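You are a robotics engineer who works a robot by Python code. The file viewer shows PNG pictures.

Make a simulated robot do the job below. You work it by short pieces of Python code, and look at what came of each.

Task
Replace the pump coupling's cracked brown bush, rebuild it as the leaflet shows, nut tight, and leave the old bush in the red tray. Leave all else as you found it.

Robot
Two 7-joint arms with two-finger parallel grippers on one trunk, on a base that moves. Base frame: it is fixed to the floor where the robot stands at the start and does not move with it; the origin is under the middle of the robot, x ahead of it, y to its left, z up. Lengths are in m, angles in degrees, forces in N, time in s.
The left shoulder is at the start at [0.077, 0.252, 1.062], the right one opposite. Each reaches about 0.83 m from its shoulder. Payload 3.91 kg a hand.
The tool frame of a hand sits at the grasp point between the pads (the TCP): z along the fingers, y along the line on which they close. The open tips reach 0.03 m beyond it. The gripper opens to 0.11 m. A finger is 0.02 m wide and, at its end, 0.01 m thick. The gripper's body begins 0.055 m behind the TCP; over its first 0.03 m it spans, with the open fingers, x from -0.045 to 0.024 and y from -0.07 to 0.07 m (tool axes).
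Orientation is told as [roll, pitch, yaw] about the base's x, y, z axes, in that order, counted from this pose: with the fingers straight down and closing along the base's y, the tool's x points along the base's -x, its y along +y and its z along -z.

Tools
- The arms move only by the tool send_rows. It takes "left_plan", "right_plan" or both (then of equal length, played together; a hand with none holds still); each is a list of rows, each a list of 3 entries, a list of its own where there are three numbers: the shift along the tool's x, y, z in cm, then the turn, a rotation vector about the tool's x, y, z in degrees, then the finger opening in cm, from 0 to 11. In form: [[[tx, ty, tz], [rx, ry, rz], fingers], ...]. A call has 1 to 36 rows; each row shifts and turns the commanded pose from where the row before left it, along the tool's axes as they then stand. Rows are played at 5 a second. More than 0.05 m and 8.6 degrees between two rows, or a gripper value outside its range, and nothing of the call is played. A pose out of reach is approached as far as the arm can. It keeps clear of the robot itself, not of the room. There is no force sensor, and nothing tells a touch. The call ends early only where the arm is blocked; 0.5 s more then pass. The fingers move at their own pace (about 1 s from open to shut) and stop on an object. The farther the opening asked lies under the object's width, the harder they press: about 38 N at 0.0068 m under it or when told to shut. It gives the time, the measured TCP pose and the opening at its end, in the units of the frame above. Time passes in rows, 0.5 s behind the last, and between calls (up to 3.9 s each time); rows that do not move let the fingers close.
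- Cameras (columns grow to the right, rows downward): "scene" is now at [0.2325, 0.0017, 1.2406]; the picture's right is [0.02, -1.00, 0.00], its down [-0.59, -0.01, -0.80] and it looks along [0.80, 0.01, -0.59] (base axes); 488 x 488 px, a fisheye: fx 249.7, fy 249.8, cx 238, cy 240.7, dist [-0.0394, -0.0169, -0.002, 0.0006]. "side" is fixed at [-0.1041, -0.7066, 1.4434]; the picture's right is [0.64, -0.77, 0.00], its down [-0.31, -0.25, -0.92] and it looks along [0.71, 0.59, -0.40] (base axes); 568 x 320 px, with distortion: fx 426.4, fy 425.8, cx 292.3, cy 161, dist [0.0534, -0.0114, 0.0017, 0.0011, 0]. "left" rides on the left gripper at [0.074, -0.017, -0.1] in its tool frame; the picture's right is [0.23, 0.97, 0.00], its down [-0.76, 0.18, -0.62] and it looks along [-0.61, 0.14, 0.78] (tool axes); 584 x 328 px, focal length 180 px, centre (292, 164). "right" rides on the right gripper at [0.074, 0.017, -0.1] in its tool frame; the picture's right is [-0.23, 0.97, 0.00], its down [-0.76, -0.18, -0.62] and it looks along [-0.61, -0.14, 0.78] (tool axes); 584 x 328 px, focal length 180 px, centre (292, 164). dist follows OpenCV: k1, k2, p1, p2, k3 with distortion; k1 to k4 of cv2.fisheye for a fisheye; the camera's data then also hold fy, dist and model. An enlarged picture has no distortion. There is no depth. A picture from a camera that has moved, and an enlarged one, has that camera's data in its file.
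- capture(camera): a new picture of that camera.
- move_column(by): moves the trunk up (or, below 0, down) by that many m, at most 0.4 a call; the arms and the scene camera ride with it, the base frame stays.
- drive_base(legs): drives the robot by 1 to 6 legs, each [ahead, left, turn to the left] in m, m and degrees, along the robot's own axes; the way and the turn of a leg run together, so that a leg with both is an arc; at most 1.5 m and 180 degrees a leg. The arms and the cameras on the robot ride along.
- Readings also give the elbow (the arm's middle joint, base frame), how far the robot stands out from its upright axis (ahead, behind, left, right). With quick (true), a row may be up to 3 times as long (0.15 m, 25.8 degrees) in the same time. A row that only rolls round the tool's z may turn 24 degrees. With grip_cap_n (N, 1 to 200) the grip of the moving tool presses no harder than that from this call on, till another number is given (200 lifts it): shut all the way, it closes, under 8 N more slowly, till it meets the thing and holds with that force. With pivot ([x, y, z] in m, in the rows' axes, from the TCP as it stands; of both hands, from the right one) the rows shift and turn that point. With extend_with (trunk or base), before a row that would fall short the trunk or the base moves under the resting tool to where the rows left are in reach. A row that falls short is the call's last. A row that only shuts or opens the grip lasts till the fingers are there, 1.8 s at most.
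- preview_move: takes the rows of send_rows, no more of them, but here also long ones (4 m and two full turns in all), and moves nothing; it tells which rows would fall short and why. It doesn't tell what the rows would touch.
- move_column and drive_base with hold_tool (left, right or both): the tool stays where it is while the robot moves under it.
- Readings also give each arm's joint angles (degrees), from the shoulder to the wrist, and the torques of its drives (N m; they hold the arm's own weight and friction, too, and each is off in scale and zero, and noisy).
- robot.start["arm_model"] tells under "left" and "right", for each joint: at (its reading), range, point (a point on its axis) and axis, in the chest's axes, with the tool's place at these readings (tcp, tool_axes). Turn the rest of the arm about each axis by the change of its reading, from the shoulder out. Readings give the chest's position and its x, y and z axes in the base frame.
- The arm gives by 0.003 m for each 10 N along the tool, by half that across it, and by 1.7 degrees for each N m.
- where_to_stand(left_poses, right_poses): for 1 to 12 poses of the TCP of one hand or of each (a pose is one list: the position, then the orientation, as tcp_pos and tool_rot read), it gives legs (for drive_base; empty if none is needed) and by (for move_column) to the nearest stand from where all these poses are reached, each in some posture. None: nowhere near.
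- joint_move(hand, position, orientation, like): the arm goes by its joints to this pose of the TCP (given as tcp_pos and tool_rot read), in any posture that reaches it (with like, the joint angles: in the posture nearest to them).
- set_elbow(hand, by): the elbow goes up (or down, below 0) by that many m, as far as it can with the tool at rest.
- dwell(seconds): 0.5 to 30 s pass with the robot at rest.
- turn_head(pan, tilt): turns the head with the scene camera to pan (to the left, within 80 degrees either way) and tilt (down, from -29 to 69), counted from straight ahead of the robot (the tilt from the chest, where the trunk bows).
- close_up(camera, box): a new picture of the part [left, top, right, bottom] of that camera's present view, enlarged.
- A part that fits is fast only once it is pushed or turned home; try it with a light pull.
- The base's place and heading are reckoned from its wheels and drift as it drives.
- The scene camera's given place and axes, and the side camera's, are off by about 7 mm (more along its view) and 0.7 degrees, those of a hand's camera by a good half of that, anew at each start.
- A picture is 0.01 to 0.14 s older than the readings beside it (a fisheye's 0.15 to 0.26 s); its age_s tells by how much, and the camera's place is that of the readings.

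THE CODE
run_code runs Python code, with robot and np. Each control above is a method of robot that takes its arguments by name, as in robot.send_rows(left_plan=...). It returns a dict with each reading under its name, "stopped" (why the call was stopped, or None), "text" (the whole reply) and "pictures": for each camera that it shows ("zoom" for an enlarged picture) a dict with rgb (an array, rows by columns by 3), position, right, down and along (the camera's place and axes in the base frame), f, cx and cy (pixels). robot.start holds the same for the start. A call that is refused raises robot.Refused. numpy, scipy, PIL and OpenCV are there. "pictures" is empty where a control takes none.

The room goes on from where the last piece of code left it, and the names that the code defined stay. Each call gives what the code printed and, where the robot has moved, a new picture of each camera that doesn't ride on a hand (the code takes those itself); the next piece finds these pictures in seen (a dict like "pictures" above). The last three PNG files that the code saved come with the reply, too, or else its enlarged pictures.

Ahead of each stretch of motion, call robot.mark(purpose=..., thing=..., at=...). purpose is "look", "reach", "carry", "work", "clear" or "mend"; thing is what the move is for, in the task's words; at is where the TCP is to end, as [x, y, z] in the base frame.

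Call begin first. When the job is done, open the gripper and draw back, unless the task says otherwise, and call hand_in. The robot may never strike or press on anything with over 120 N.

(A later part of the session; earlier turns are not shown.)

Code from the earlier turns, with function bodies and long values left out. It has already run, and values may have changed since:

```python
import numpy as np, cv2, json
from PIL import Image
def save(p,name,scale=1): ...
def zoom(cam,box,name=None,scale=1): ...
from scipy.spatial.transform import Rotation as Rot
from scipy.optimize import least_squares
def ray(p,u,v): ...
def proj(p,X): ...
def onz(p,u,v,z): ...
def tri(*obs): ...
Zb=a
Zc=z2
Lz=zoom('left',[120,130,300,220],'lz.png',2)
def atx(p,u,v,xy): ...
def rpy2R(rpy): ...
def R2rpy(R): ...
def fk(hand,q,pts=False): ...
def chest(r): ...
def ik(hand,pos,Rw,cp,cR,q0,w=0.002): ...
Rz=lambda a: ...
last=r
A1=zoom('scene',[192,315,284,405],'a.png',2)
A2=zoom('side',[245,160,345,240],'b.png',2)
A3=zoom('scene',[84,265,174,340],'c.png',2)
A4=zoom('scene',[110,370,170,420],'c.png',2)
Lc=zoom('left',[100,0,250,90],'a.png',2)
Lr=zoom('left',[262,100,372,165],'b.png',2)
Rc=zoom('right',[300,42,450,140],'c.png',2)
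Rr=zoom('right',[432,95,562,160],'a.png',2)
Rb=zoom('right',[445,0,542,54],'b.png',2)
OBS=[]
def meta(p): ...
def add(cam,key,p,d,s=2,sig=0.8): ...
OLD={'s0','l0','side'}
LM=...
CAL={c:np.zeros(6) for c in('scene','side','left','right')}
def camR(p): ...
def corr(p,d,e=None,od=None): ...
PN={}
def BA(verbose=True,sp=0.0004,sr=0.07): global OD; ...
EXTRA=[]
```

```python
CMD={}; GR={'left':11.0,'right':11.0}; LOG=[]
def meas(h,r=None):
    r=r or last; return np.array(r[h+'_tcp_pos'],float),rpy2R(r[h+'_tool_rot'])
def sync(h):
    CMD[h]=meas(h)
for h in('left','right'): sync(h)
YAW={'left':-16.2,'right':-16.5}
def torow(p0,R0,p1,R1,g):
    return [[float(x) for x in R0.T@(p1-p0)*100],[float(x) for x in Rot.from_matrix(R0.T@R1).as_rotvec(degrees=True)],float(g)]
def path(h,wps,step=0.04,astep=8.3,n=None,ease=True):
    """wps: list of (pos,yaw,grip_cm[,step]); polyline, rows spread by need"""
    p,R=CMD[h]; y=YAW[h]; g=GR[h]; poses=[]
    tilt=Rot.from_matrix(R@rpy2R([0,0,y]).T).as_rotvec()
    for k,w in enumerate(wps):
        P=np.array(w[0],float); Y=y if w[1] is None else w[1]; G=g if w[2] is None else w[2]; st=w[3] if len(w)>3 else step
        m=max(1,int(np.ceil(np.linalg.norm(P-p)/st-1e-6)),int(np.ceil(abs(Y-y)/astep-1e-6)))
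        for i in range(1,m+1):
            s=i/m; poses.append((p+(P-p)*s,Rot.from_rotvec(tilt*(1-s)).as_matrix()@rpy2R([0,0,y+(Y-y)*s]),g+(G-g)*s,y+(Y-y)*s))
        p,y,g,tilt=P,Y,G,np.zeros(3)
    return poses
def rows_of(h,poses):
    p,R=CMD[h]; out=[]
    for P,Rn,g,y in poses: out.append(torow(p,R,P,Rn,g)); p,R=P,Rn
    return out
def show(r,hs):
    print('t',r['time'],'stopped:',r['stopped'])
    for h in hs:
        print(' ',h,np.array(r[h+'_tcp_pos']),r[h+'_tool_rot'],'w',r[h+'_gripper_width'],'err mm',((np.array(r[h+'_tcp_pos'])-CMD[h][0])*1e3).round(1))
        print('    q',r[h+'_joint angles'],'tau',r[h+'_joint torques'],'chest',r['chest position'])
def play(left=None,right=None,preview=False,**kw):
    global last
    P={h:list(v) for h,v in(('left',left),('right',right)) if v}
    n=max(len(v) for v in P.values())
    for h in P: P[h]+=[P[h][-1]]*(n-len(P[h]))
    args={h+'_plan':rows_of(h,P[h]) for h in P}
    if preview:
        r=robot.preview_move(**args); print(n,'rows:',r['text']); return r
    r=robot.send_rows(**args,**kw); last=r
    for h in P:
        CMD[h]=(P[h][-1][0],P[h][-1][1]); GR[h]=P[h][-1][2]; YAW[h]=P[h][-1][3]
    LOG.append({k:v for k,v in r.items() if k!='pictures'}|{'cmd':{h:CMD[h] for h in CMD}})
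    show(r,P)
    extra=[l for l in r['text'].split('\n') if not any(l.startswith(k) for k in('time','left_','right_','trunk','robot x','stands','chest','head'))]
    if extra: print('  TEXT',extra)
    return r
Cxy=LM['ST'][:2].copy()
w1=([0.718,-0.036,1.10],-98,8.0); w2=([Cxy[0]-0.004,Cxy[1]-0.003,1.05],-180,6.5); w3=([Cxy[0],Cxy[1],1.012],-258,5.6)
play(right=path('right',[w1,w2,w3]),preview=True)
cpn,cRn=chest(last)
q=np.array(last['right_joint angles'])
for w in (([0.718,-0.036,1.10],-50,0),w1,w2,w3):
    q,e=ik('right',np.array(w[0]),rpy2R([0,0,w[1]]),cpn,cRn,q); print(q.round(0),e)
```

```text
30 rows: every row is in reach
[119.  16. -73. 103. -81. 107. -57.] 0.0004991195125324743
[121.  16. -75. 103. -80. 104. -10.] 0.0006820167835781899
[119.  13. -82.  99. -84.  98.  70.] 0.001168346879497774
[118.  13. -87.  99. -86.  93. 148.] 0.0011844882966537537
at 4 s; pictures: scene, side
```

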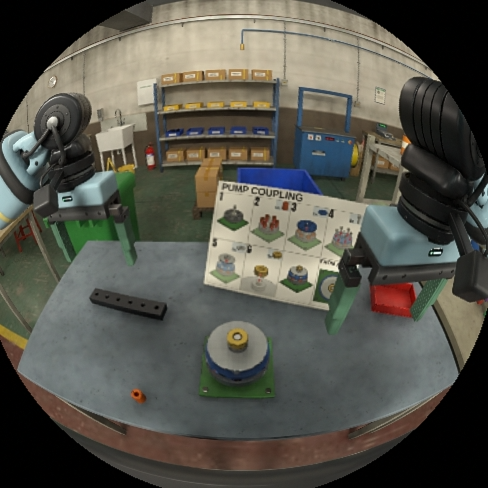

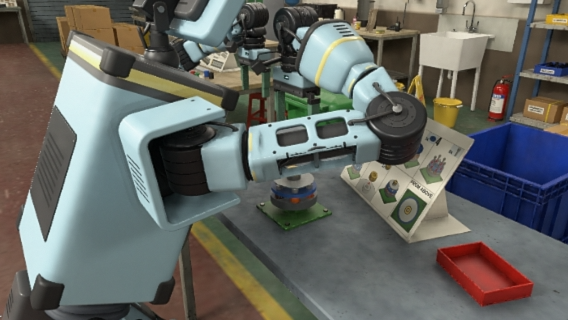

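```python
SN={}
def cal(p,cam,key=None): return corr(p,CAL[cam],PN.get(key) if key else None)
def zoom_at(cam,full,X,mag=6):
    u,v=proj(cal(full,cam),X)[0]; H,W=full['rgb'].shape[:2]
    dep=(np.array(X)-full['position'])@full['along']
    if dep<=0.01 or not(2<u<W-2 and 2<v<H-2): return None
    w,h=W/mag,H/mag
    l=int(np.clip(u-w/2,0,W-w-1)); t=int(np.clip(v-h/2,0,H-h-1))
    return robot.close_up(camera=cam,box=[l,t,int(l+w+1),int(t+h+1)])['pictures']['zoom']
def snap(cam,key,pts,mag=6):
    full=robot.capture(camera=cam)['pictures'][cam]; d={'full':full,'cam':cam,'read':{k:v for k,v in last.items() if k!='pictures'},'cmd':CMD.get(cam)}
    if not isinstance(pts,dict): pts={n:LM[n] for n in pts}
    for n,X in pts.items():
        m=mag
        if len(X)==4: m=X[3]; X=X[:3]
        z=zoom_at(cam,full,X,m)
        if z is not None: d[n]=z
    SN[key]=d; return d
def rect(p,cam,X,half=0.012,N=300,key=None):
    # top-down view at height X[2]; picture's up = base +x, left = base +y
    s=(np.arange(N)-(N-1)/2)*(2*half/N); gy,gx=np.meshgrid(-s,-s)
    P=np.stack([X[0]+gx.ravel(),X[1]+gy.ravel(),np.full(N*N,X[2])],1)
    uv=proj(cal(p,cam,key),P).reshape(N,N,2).astype(np.float32)
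    return cv2.remap(np.asarray(p['rgb']).astype(np.uint8),uv[...,0],uv[...,1],cv2.INTER_CUBIC)
def montage(ims,name,cols=4,labels=None):
    h=max(i.shape[0] for i in ims); w=max(i.shape[1] for i in ims); rows=(len(ims)+cols-1)//cols
    M=np.zeros((rows*h,min(cols,len(ims))*w,3),np.uint8)
    for k,i in enumerate(ims):
        i=i.copy()
        if labels: cv2.putText(i,labels[k],(4,16),cv2.FONT_HERSHEY_SIMPLEX,.55,(255,255,0),1,cv2.LINE_AA)
        M[k//cols*h:k//cols*h+i.shape[0],k%cols*w:k%cols*w+i.shape[1]]=i
    Image.fromarray(M).save(name)
robot.mark(purpose='reach',thing='nut',at=[float(Cxy[0]),float(Cxy[1]),0.975])
pts=lambda: {n:LM[n] for n in('FL','FR','BR','BL','ST')}|{'all':list(LM['ST']-[0,0,.05])+[2.2]}
play(right=path('right',[w1]))
snap('right','r2',pts()); save(SN['r2']['full'],'a.png',1.5)
play(right=path('right',[w2]))
snap('right','r3',pts()); save(SN['r3']['full'],'b.png',1.5)
play(right=path('right',[w3]))
snap('right','r4',pts()); save(SN['r4']['full'],'c.png',1.5)
```

```text
t 7.0 stopped: None
  right [ 0.7176 -0.0365  1.1001] [-0.1, -0.2, -98.0] w 0.08 err mm [-0.4 -0.5  0.1]
    q [135.0, 17.8, -91.5, 102.8, -69.4, 90.7, -13.6] tau [15.7, 1.73, 9.2, -0.15, 0.07, 0.05, 0.16] chest [0.3621, 0.0924, 1.1714]
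  TEXT ["right joints allow a turn about the tool's z of: [210.0, -160.0]"]
t 9.5 stopped: None
  right [ 0.7403 -0.016   1.0494] [0.0, 0.2, -179.9] w 0.0649 err mm [-0.5  0.8 -0.6]
    q [138.4, 12.3, -103.8, 99.3, -67.8, 78.6, 65.6] tau [16.5, 2.62, 8.72, 0.1, 0.04, 0.1, 0.14] chest [0.3623, 0.0914, 1.1697]
  TEXT ["right joints allow a turn about the tool's z of: [130.0, -240.0]"]
t 12.1 stopped: None
  right [ 0.7443 -0.014   1.012 ] [0.0, 0.1, 102.0] w 0.0558 err mm [-0.5 -0.2  0. ]
    q [142.9, 8.2, -115.1, 99.4, -63.3, 67.4, 141.0] tau [16.54, 2.55, 7.98, -1.29, 0.18, 0.2, 0.2] chest [0.3612, 0.0926, 1.1697]
  TEXT ["right joints allow a turn about the tool's z of: [50.0, -320.0]"]
at 12 s; pictures: scene, side, a.png, b.png, c.png
```

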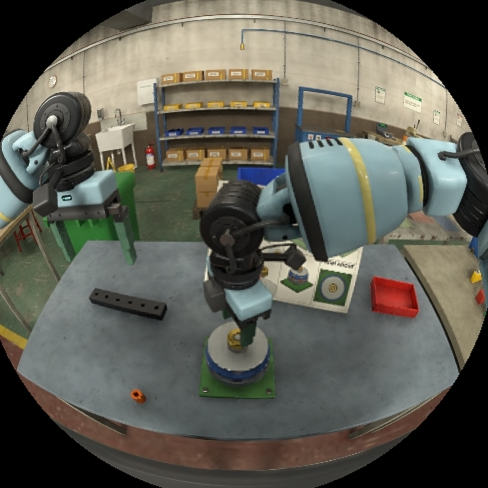

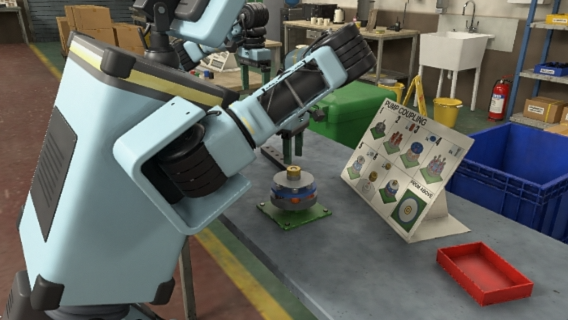

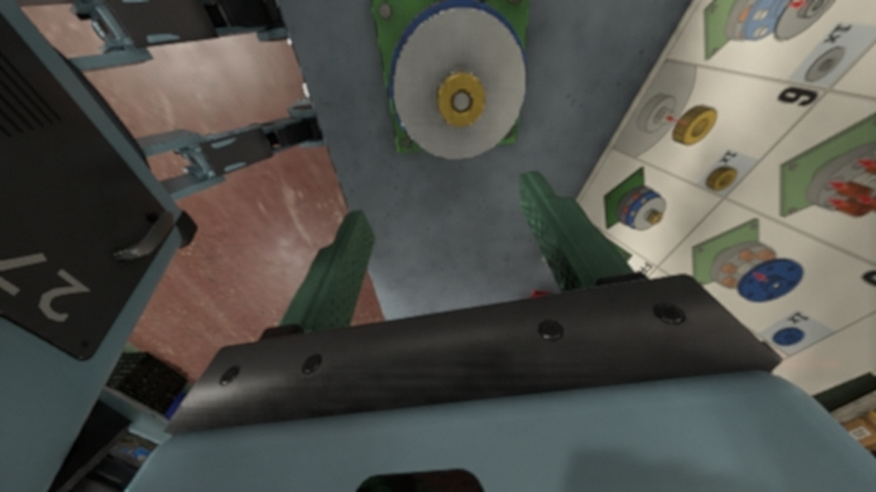

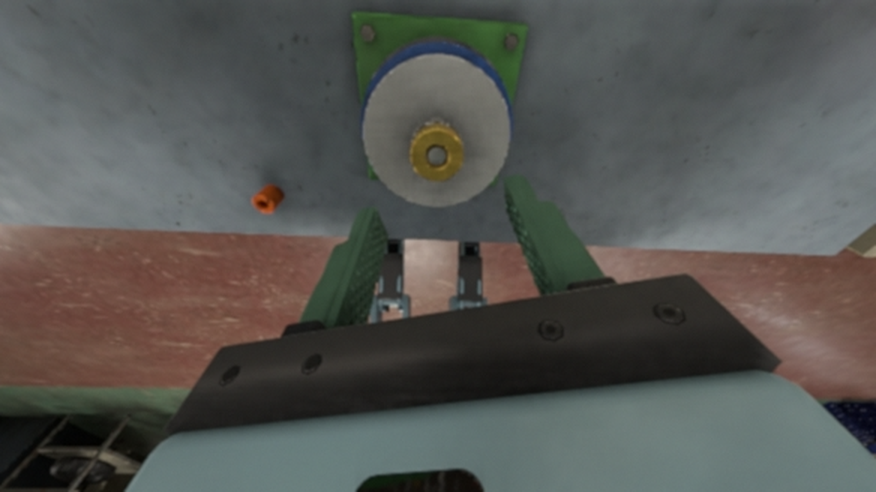

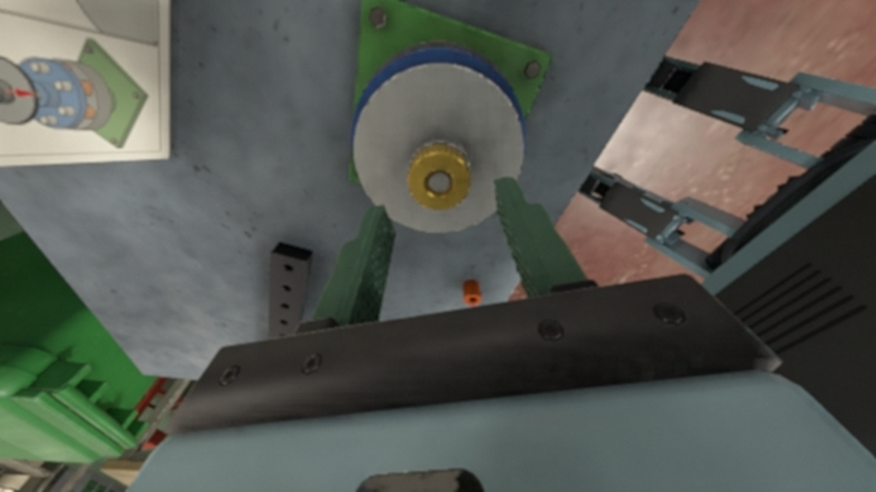

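```python
snap2=lambda key,n,X,m=6: SN[key].__setitem__(n,zoom_at(SN[key]['cam'],SN[key]['full'],X,m))
for n in('NB','H6','H5','H4','H3'): snap2('r4',n,LM[n])
def cross(im,half):
    im=im.copy(); N=im.shape[0]; c=N//2; k=N/(2*half*1e3)
    for m in range(-int(half*1e3),int(half*1e3)+1):
        if m==0 or abs(m)>4: continue
        x=int(round((N-1)/2+m*k)); cv2.line(im,(x,c-2),(x,c+1),(0,255,255),1); cv2.line(im,(c-2,x),(c+1,x),(0,255,255),1)
    cv2.circle(im,(c,c),1,(255,0,0),-1); return im
def view(items,name='a.png',half=0.010,N=300,cols=4,gain=1.0):
    ims=[];lab=[]
    for key,n in items:
        d=SN[key]
        if d.get(n) is None: continue
        im=rect(d[n],d['cam'],LM[n],half,N,key if key in PN else None).astype(float)
        im=np.clip(im*(200/np.percentile(im,99)),0,255).astype(np.uint8)
        ims.append(cross(im,half)); lab.append(key+' '+n)
    montage(ims,name,cols,lab)
view([(k,n) for k in('r2','r3','r4') for n in('ST','FL','FR','BR','BL','NB','H6','H5')])
```

```text
at 12 s; pictures: a.png
```

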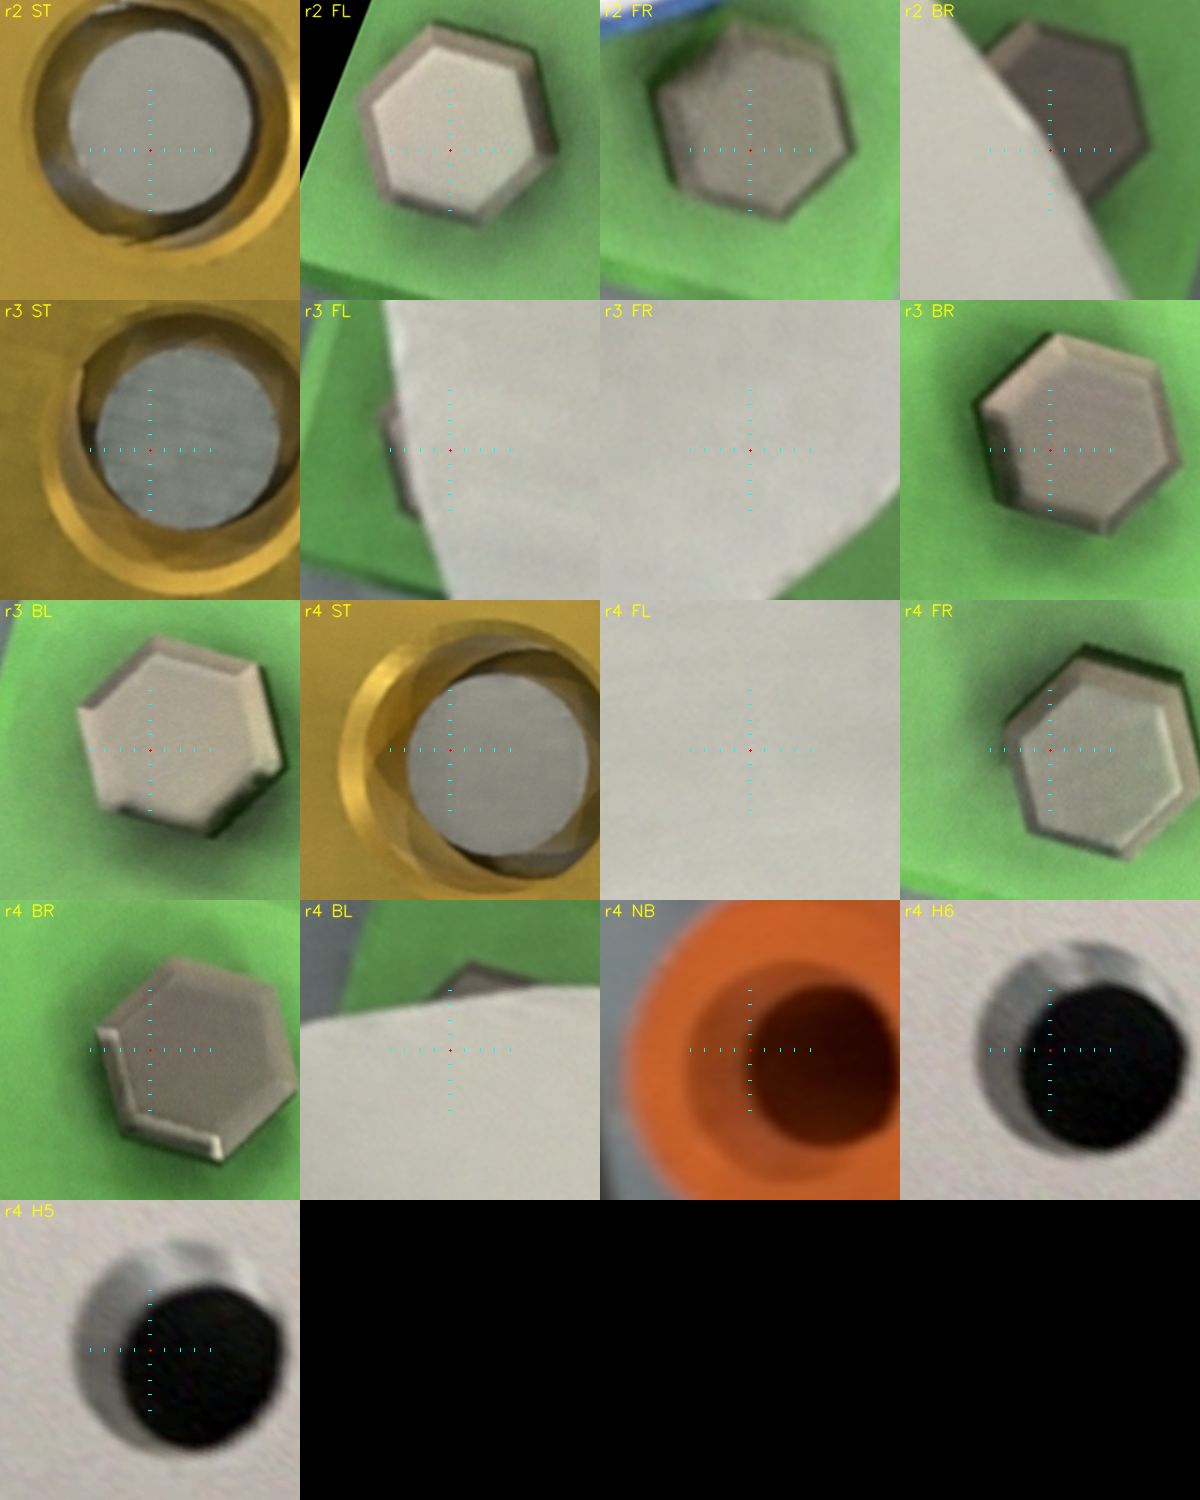

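```python
def addrect(key,d,half=0.010,N=300,sig=0.8):
    S=SN[key]
    for n,(x,y) in d.items():
        k=2*half/N; X=np.array(LM[n])+[-(y-(N-1)/2)*k,-(x-(N-1)/2)*k,0]
        u,v=proj(cal(S[n],S['cam'],key if key in PN else None),X)[0]
        OBS.append((S['cam'],key,meta(S[n]),n,u,v,sig))
addrect('r2',dict(ST=(160,121),FL=(154,126),FR=(160,123)))
addrect('r3',dict(ST=(187,139),BR=(181,135),BL=(180,138)))
addrect('r4',dict(ST=(197,164),FR=(200,165),BR=(196,160),NB=(197,171),H6=(183,148),H5=(180,148)))
BA()
print({k:((v[:3]*1e3).round(1),np.degrees(v[3:]).round(2)) for k,v in PN.items()})
print(np.linalg.norm(LM['FL']-LM['FR']),np.linalg.norm(LM['H1']-LM['H6'])/5)
A5=zoom('side',[255,145,335,215],'b.png',2)
A6=zoom('scene',[200,305,280,385],'c.png',2)
```

```text
cost 23.745568829832596 n 281 od [ 0.      0.0004 -0.0051]
FL [0.7002 0.0668 0.8358] [0.4 0.5 2.3]
FR [ 0.6629 -0.06    0.8359] [0.4 0.3 2.3]
BR [ 0.7896 -0.0973  0.8358] [0.4 0.4 2.3]
BL [0.8269 0.0295 0.8358] [0.5 0.5 2.3]
ST [ 0.7449 -0.0154  0.9567] [0.3 0.3 2.1]
NB [0.7002 0.2158 0.8532] [0.8 1.  2.3]
H1 [1.0302 0.3462 0.8452] [1.7 1.6 2.4]
H2 [1.0136 0.3075 0.8452] [1.5 1.4 2.4]
H3 [0.997  0.2689 0.8452] [1.4 1.3 2.4]
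H4 [0.9804 0.2303 0.8452] [1.3 1.2 2.4]
H5 [0.9638 0.1916 0.8452] [1.2 1.1 2.4]
H6 [0.9472 0.1529 0.8452] [1.1 1.  2.4]
bFR [0.9191 0.1433 0.8218] [1.  0.9 2.4]
scene [ 2.5  1.5 -6.4] [ 0.84 -0.05 -0.12] sd [1.1 1.8 1.6] [0.11 0.15 0.12]
side [ 0.7 -1.7  5.8] [ 0.43  0.16 -0.12] sd [3.5 3.6 4.9] [0.19 0.18 0.24]
left [-0.5  0.4  0.5] [-0.13 -0.   -0.25] sd [1.3 1.5 1.7] [0.16 0.15 0.15]
right [-2.2  0.8  3.5] [0.24 0.09 0.43] sd [0.4 1.3 1.6] [0.07 0.1  0.13]
[]
{'l0': (array([-0.2, -0. ,  0. ]), array([-0.  ,  0.03, -0.02])), 'l1': (array([ 0.2, -0. , -0. ]), array([-0.02, -0.04,  0.04])), 'r1': (array([-0.1, -0. , -0. ]), array([0.02, 0.02, 0.01])), 's0': (array([ 0.1,  0. , -0. ]), array([-0.03,  0.  , -0.  ])), 's1': (array([-0.2,  0. ,  0. ]), array([ 0.02, -0.03,  0.01])), 'side': (array([0., 0., 0.]), array([ 0.  , -0.01, -0.  ])), 'r2': (array([-0.2, -0. , -0.1]), array([-0.02,  0.03, -0.01])), 'r3': (array([ 0.2, -0.3,  0.1]), array([-0.04, -0.02, -0.  ])), 'r4': (array([0. , 0.3, 0.1]), array([ 0.01,  0.  , -0.02]))}
0.1321298054894116 0.04205993815317026
at 12 s; pictures: b.png, c.png
```

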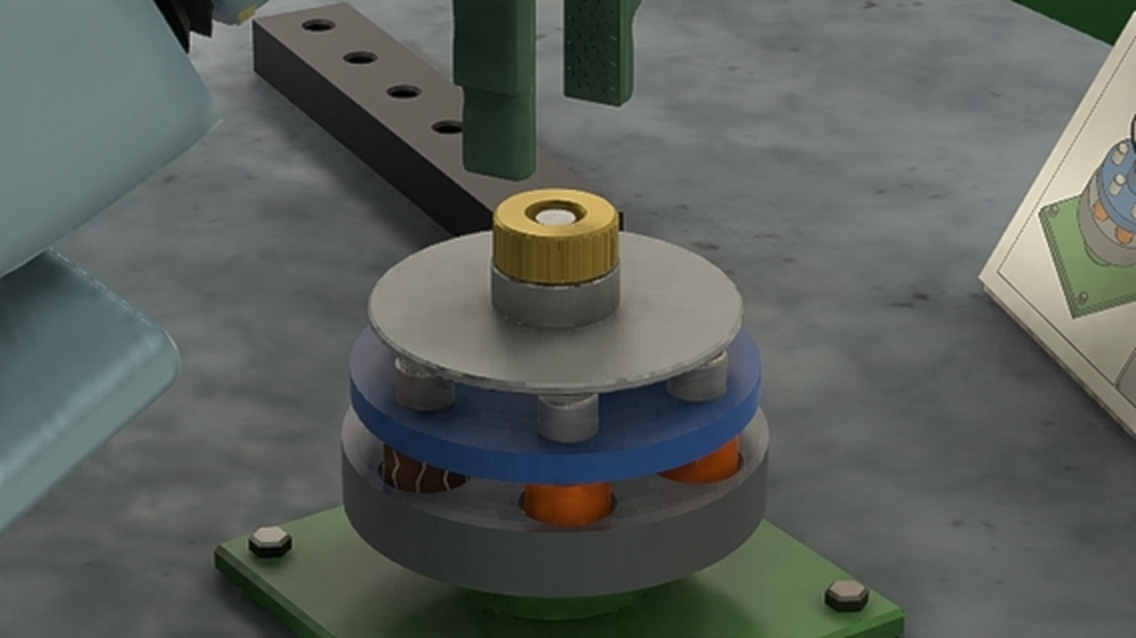

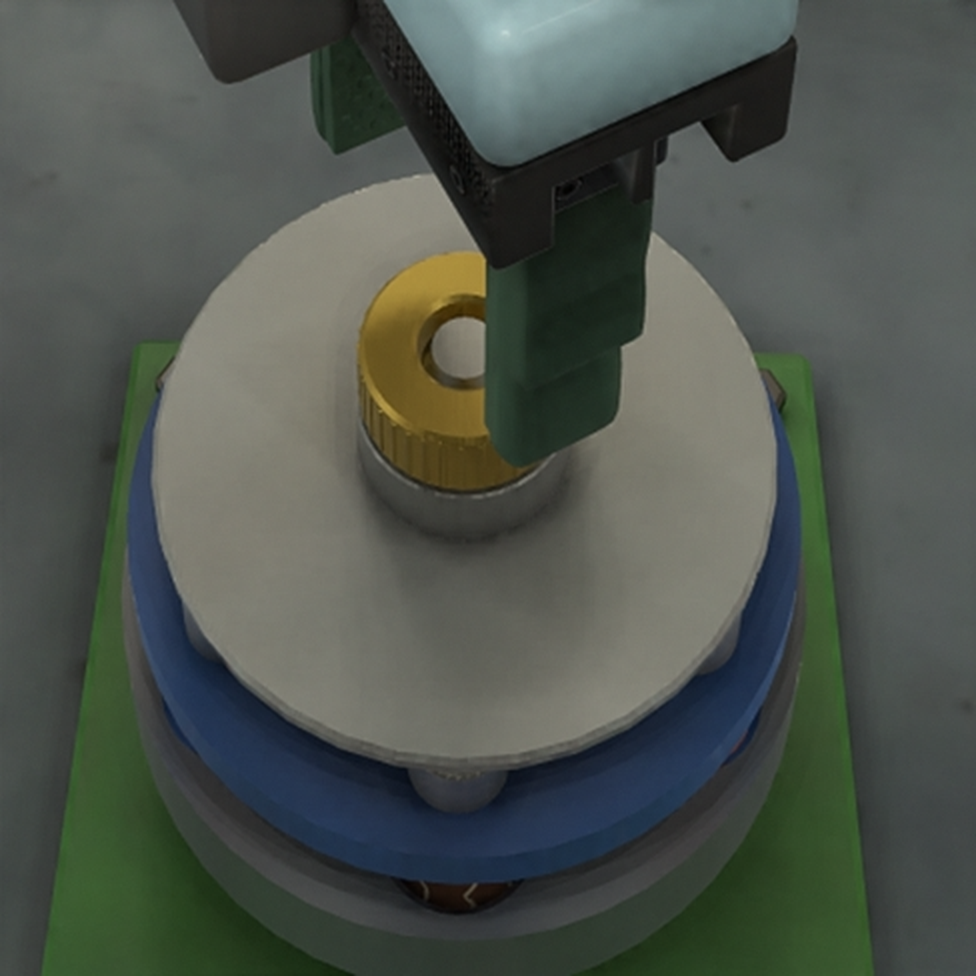

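```python
add('side','side',A5,dict(ST=(555,217),FL=(270,536),BR=(847,590),H1=(318,25),H2=(360,58),H3=(404,92)))
BA(False); print(LM['ST'],LM['FL'],CAL['side'])
def sidecal(p): return corr(p,CAL['side'],PN['side'],OD)
def overlay(p,pc,curves,name,s=2,crop=None):
    im=np.array(Image.fromarray(np.asarray(p['rgb']).astype(np.uint8)).resize((p['rgb'].shape[1]*s,p['rgb'].shape[0]*s),Image.LANCZOS))
    for c in curves:
        uv=(proj(pc,c)+.5)*s-.5
        for u,v in uv:
            if 0<=u<im.shape[1] and 0<=v<im.shape[0]: cv2.circle(im,(int(round(u)),int(round(v))),1,(0,255,255),-1)
    if crop: im=im[crop[1]:crop[3],crop[0]:crop[2]]
    Image.fromarray(im).save(name)
def circ(c,r,z=None,n=48):
    t=np.linspace(0,2*np.pi,n,endpoint=False); return np.stack([c[0]+r*np.cos(t),c[1]+r*np.sin(t),np.full(n,c[2] if z is None else z)],1)
def tips(h,r=None):
    r=r or last; p,R=meas(h,r); w=r[h+'_gripper_width']/2; out=[]
    for s in(1,-1):
        for x in np.linspace(-.01,.01,6):
            out+=[p+R@[x,s*w,.03],p+R@[x,s*(w+.01),.03]]
    return np.array(out)
C=LM['ST'].copy(); pc=sidecal(A5)
def front(u,v,r):  # height of the point on the near side of a circle of radius r
    o,d=ray(pc,(u+.5)/2-.5,(v+.5)/2-.5); n=d[:2]/np.linalg.norm(d[:2]); t=((C[:2]-n*r-o[:2])@n)/(d[:2]@n); return (o+t*d)[2]
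dep=lambda z:(np.r_[C[:2],z]-pc['position'])@pc['along']
rad=lambda u0,u1,z:(u1-u0)/4/pc['f']*dep(z)
rn,rc,rb,rh=rad(492,620,.95),rad(369,743,.925),rad(350,762,.905),rad(341,770,.88); print(rn,rc,rb,rh)
print('nut top',front(556,239,rn),'nut bottom',front(556,285,rn),'boss bottom',front(556,325,rn),'cover top',front(556,383,rc),'cover bottom',front(556,392,rc))
print('flange top',front(556,454,rb),'flange bottom',front(556,485,rb),'hub top',front(556,532,rh),'hub bottom',front(556,596,rh))
print('pin r',rad(538,598,.91)*.96,'bush r',rad(525,612,.89)*.96)
overlay(A5,pc,[tips('right')],'a.png',4,(800,0,1400,600))
overlay(A6,cal(A6,'scene','s1'),[tips('right')],'b.png',2)
```

```text
[ 0.7449 -0.0154  0.9568] [0.7002 0.0668 0.8359] [ 0.0018 -0.0014  0.0068  0.0075  0.002  -0.0008]
0.01968565960445071 0.057988826190767666 0.06429475674066056 0.06748657196257853
nut top 0.9581937709203389 nut bottom 0.9428682727003264 boss bottom 0.9294141797273417 cover top 0.9287543305372765 cover bottom 0.9257813462450522
flange top 0.9084193264920348 flange bottom 0.89805192508793 hub top 0.8839371860906401 hub bottom 0.8621362988076771
pin r 0.008974311002362876 bush r 0.013096679984187213
at 12 s; pictures: a.png, b.png
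```

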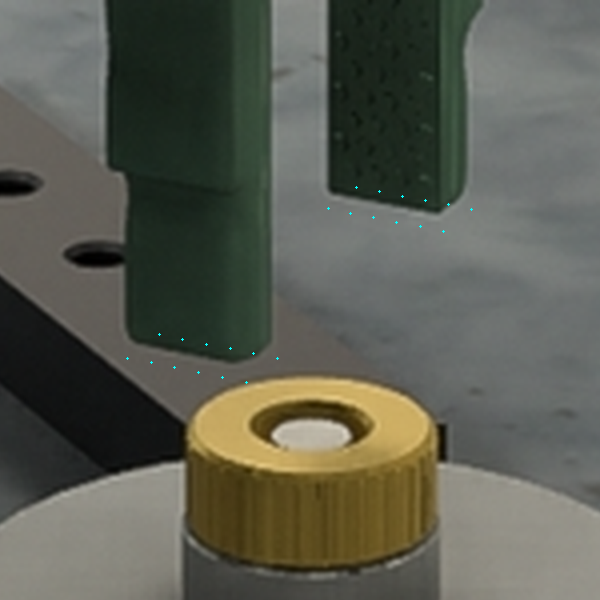

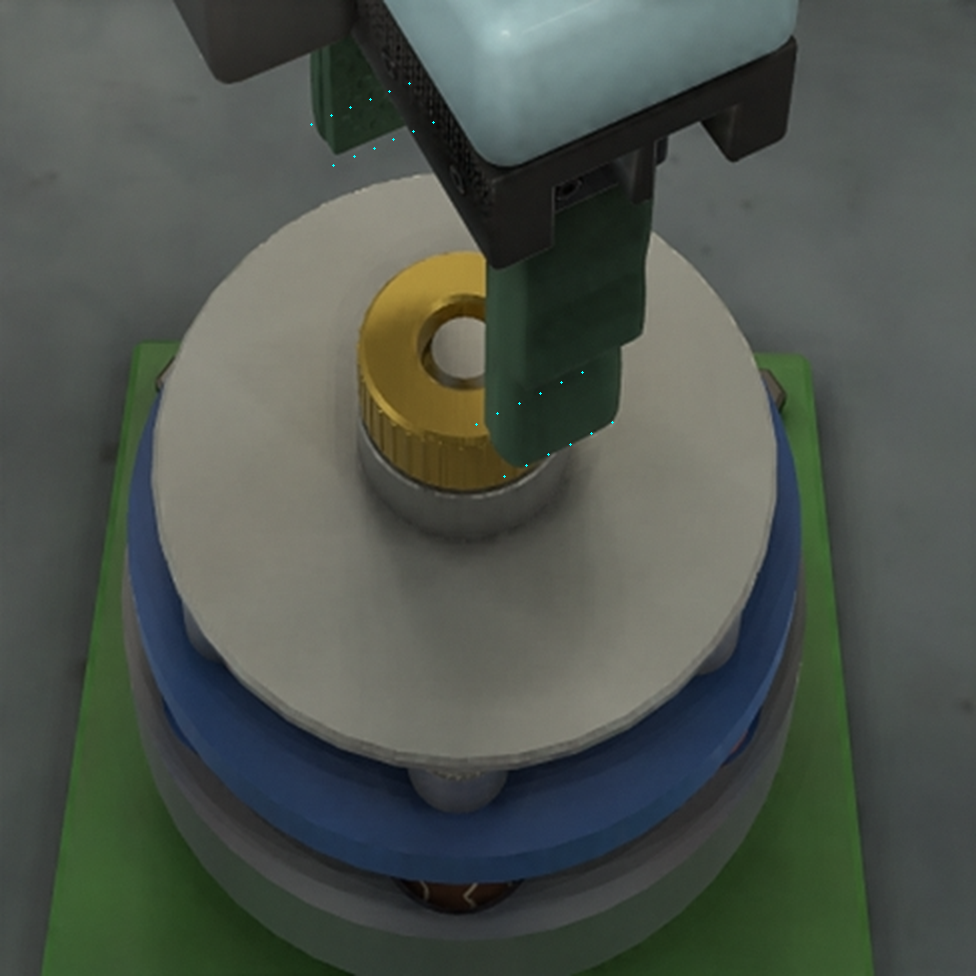

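```python
Cxy=LM['ST'][:2].copy()
at=lambda z,xy=None:[float((Cxy if xy is None else xy)[0]),float((Cxy if xy is None else xy)[1]),float(z)]
def hold(h,g,n=1,poses=None):
    P,R,_,y=poses[-1] if poses else (CMD[h][0],CMD[h][1],0,YAW[h]); return (poses or [])+[(P,R,g,y)]*n
def roll(h,deg,g=None,poses=None,st=24,dz=0):
    P,R,g0,y=poses[-1] if poses else (CMD[h][0],CMD[h][1],GR[h],YAW[h]); n=int(np.ceil(abs(deg)/st-1e-6)); g=g0 if g is None else g
    return (poses or [])+[(P+[0,0,dz*i/n],rpy2R([0,0,y+deg*i/n]),g,y+deg*i/n) for i in range(1,n+1)]
robot.mark(purpose='reach',thing='nut',at=at(0.9725))
play(right=path('right',[(at(0.99),-272,5.4,0.015),(at(0.9725),-280,5.2,0.01)]))
snap('right','r5',{'ST':LM['ST'],'nut':list(LM['ST'])+[3]})
a=zoom('side',[255,145,335,215],'a.png',2); save(SN['r5']['nut'],'b.png',2)
```

```text
t 13.3 stopped: None
  right [ 0.7453 -0.0152  0.9736] [0.1, 0.0, 80.3] w 0.0519 err mm [0.4 0.2 1.1]
    q [141.7, 6.0, -120.7, 99.9, -64.3, 61.1, 162.9] tau [17.0, 2.71, 7.82, -1.12, 0.1, 0.21, 0.22] chest [0.3612, 0.0926, 1.1697]
  TEXT ["right joints allow a turn about the tool's z of: [30.0, -340.0]"]
at 13 s; pictures: scene, side, a.png, b.png
```

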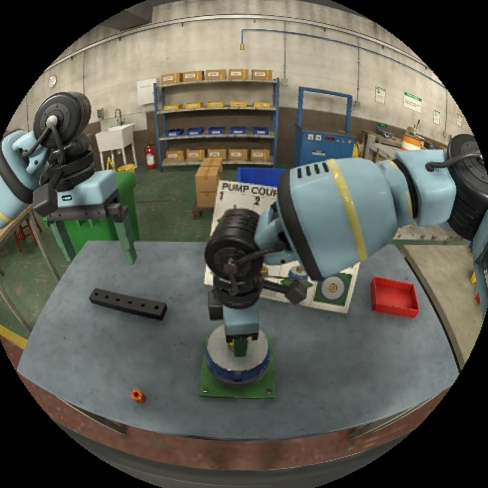

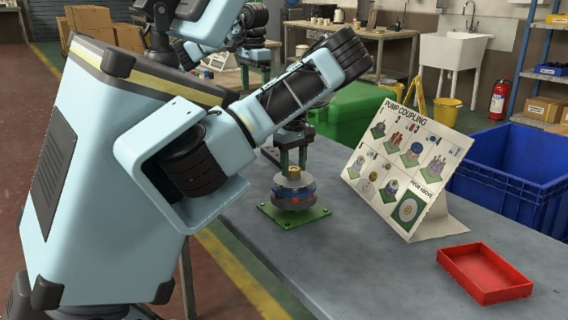

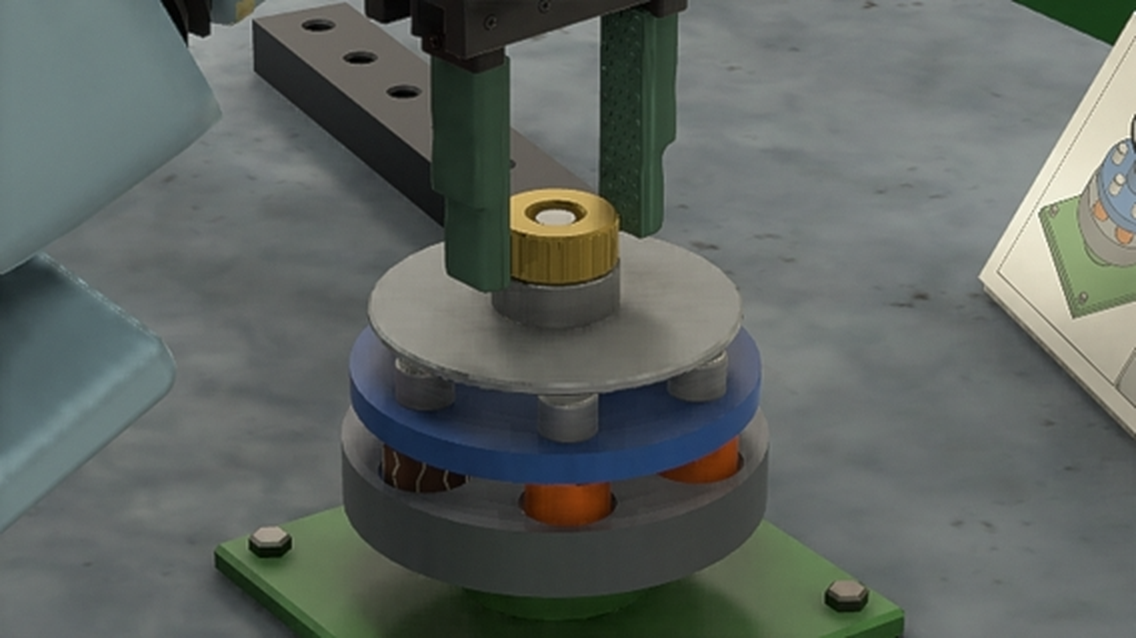

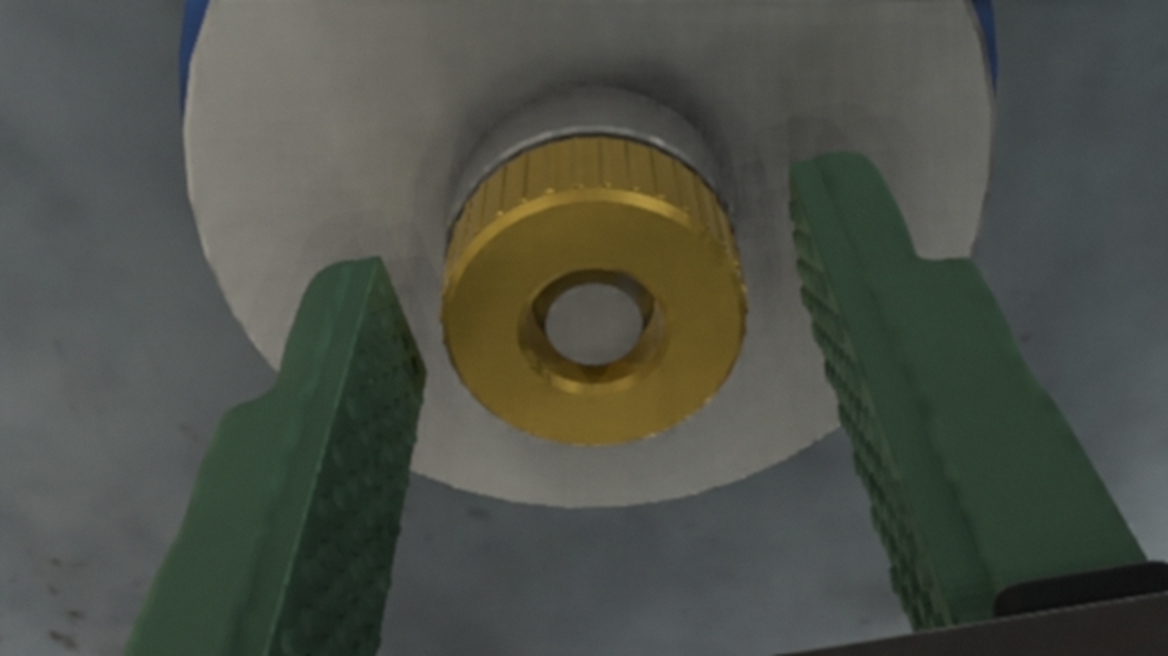

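```python
robot.mark(purpose='work',thing='nut (unscrew)',at=at(0.9735))
play(right=hold('right',0.0,1))
snap('right','r6',{'ST':LM['ST']})
play(right=roll('right',96,poses=roll('right',24,st=8)))
snap('right','r7',{'ST':LM['ST']})
montage([np.asarray(SN[k]['ST']['rgb']) for k in('r6','r7')],'b.png',2)
a=zoom('side',[255,145,335,215],'a.png',2)
```

```text
t 14.1 stopped: None
  right [ 0.7456 -0.0152  0.9736] [0.0, 0.0, 80.0] w 0.0369 err mm [0.7 0.2 1.1]
    q [141.8, 6.0, -120.7, 99.9, -64.3, 61.0, 163.3] tau [16.66, 2.88, 7.06, -0.6, 0.17, 0.15, 0.36] chest [0.3612, 0.0926, 1.1697]
  TEXT ["right joints allow a turn about the tool's z of: [30.0, -340.0]"]
t 16.1 stopped: None
  right [ 0.7452 -0.0144  0.9738] [0.1, 0.2, -159.7] w 0.0363 err mm [0.3 1.  1.3]
    q [131.2, 10.6, -109.2, 99.8, -75.6, 72.0, 47.4] tau [17.66, 3.04, 8.24, 0.79, 0.0, 0.58, 0.11] chest [0.3613, 0.0921, 1.1713]
  TEXT ["right joints allow a turn about the tool's z of: [150.0, -220.0]"]
at 16 s; pictures: scene, side, b.png, a.png
```

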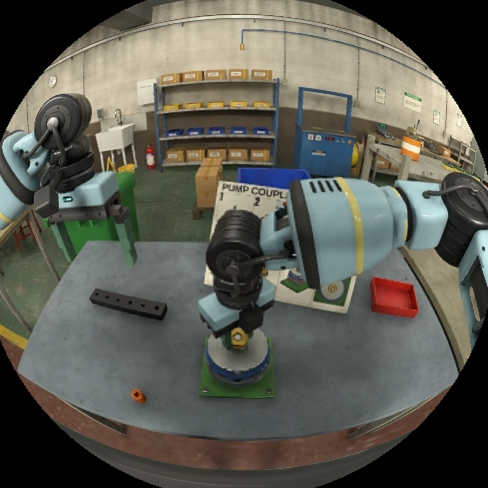

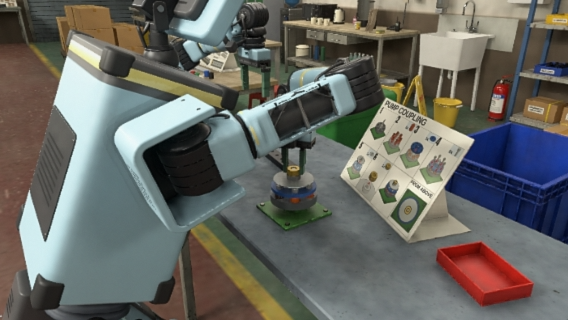

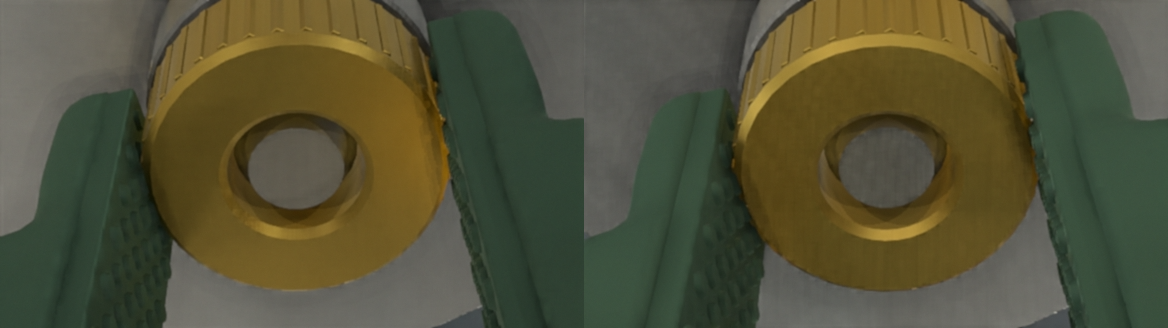

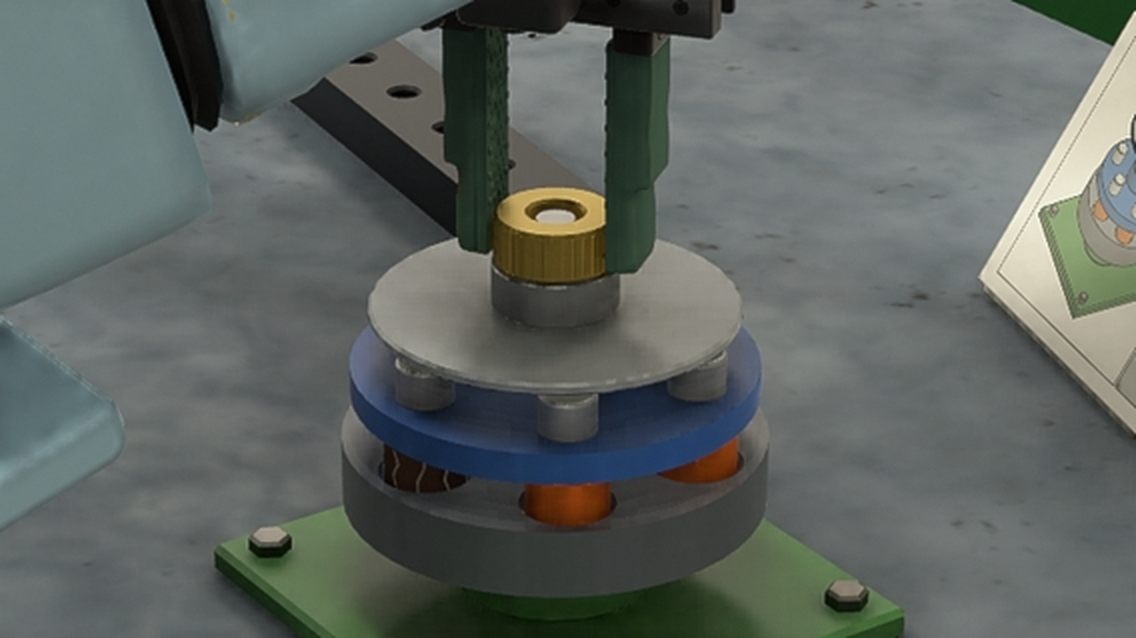

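```python
P=roll('right',96); P=roll('right',8,poses=P,st=8,dz=0.001); P=roll('right',112,poses=P)
play(right=P)
snap('right','r8',{'ST':LM['ST'],'FL':LM['FL'],'FR':LM['FR'],'BR':LM['BR'],'BL':LM['BL']})
montage([np.asarray(SN[k]['ST']['rgb']) for k in('r6','r8')],'b.png',2)
a=zoom('side',[255,145,335,215],'a.png',2)
```

```text
t 18.5 stopped: None
  right [ 0.7442 -0.017   0.9744] [0.2, 0.1, 56.3] w 0.0363 err mm [-0.7 -1.6  0.9]
    q [122.8, 13.0, -98.2, 99.9, -83.2, 82.5, -166.6] tau [16.65, 1.5, 9.14, 0.83, 0.32, 0.03, 0.21] chest [0.3622, 0.0914, 1.1674]
  TEXT ["right joints allow a turn about the tool's z of: [360.0, 0.0]"]
at 18 s; pictures: scene, side, b.png, a.png
```

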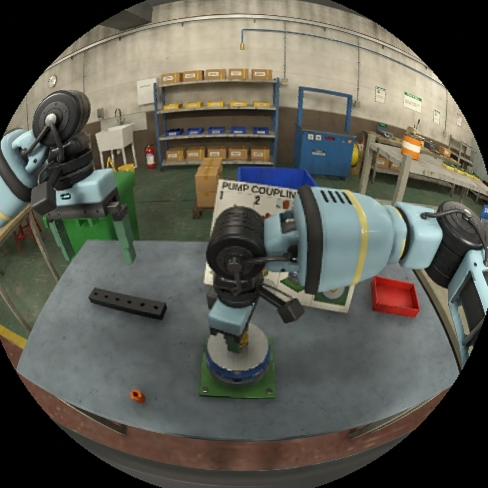

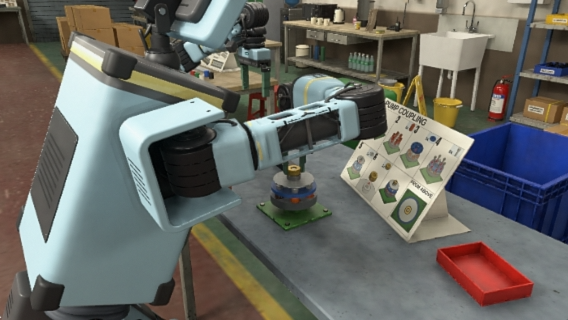

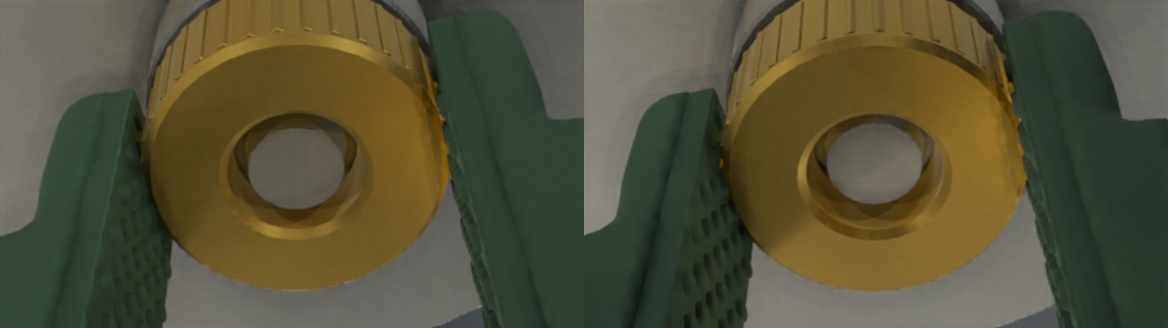

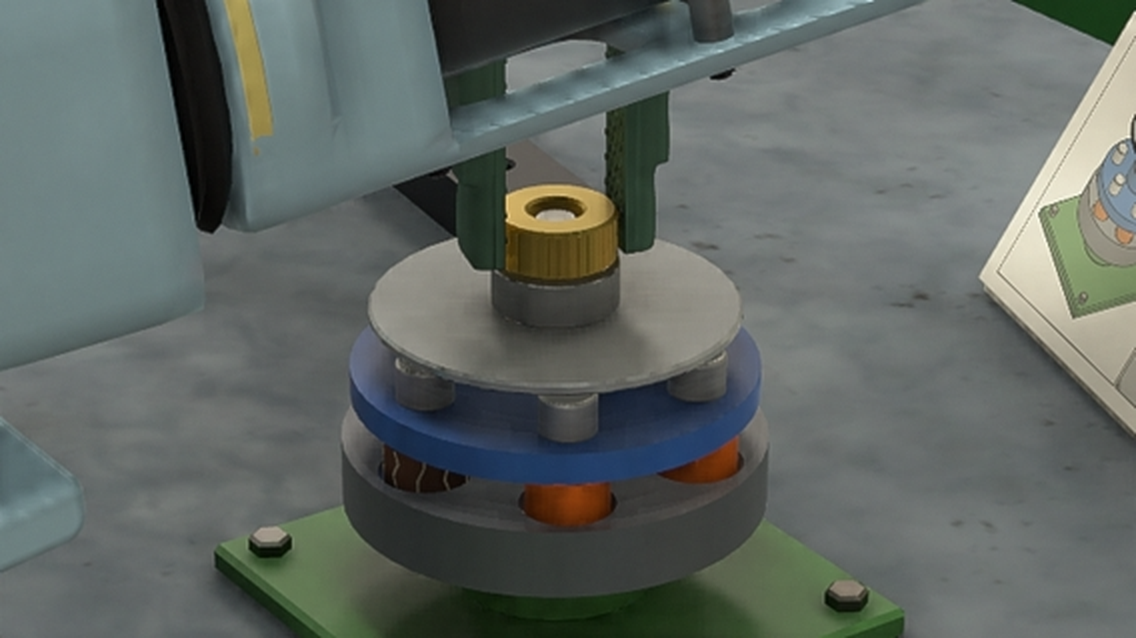

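```python
def nut_top_side(p):
    im=np.asarray(p['rgb']).astype(float); y=(im[...,0]+im[...,1])/2-im[...,2]
    col=y[:,272:284].mean(1); m=col>35
    idx=np.where(m[40:150])[0]+40
    if len(idx)==0: return None
    def edge(i,s):
        a,b=col[i-s],col[i+s*1]; thr=(col[i-2*s]+col[i+2*s])/2
        seg=np.arange(i-2*s,i+3*s,s); vals=col[seg]
        for k in range(len(seg)-1):
            if vals[k]<thr<=vals[k+1]: return seg[k]+s*(thr-vals[k])/(vals[k+1]-vals[k])
        return i
    return round(edge(idx[0],1),2),round(edge(idx[-1],-1),2)
print(nut_top_side(A5),nut_top_side(a))
TURN=336
def stroke_off(z0,z1,deg=336):
    P=hold('right',5.0,1)
    P=roll('right',-8,poses=P,st=8,dz=z0-CMD['right'][0][2]); P=roll('right',-280-P[-1][3],poses=P)
    P=hold('right',0.0,1,P)
    play(right=P)
    P=roll('right',96); P=roll('right',8,poses=P,st=8,dz=(z1-z0)/2); P=roll('right',96,poses=P); P=roll('right',8,poses=P,st=8,dz=(z1-z0)/2); P=roll('right',deg-208,poses=P)
    play(right=P)
stroke_off(0.9737,0.9762); TURN+=336
snap('right','r9',{'ST':LM['ST']})
montage([np.asarray(SN[k]['ST']['rgb']) for k in('r8','r9')],'b.png',2)
a=zoom('side',[255,145,335,215],'a.png',2); print(nut_top_side(a))
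```

```text
(np.float64(94.01), np.float64(141.27)) (np.float64(91.96), np.float64(139.27))
t 22.8 stopped: None
  right [ 0.7443 -0.0169  0.9739] [-0.2, 0.1, 80.0] w 0.037 err mm [-0.6 -1.5  0.2]
    q [140.7, 6.3, -120.1, 99.9, -65.5, 61.6, 163.9] tau [16.48, 3.26, 7.5, -0.7, 0.24, 0.16, 0.28] chest [0.3615, 0.092, 1.1725]
  TEXT ["right joints allow a turn about the tool's z of: [30.0, -340.0]"]
t 26.5 stopped: None
  right [ 0.7445 -0.0159  0.9753] [0.0, -0.1, 56.1] w 0.0369 err mm [-0.4 -0.5 -0.9]
    q [121.0, 13.1, -97.7, 99.7, -84.2, 82.8, -166.4] tau [20.17, 2.05, 10.95, 0.57, -0.01, 0.19, 0.27] chest [0.3613, 0.0908, 1.1723]
  TEXT ["right joints allow a turn about the tool's z of: [360.0, 0.0]"]
(np.float64(89.86), np.float64(136.7))
at 26 s; pictures: scene, side, b.png, a.png
```

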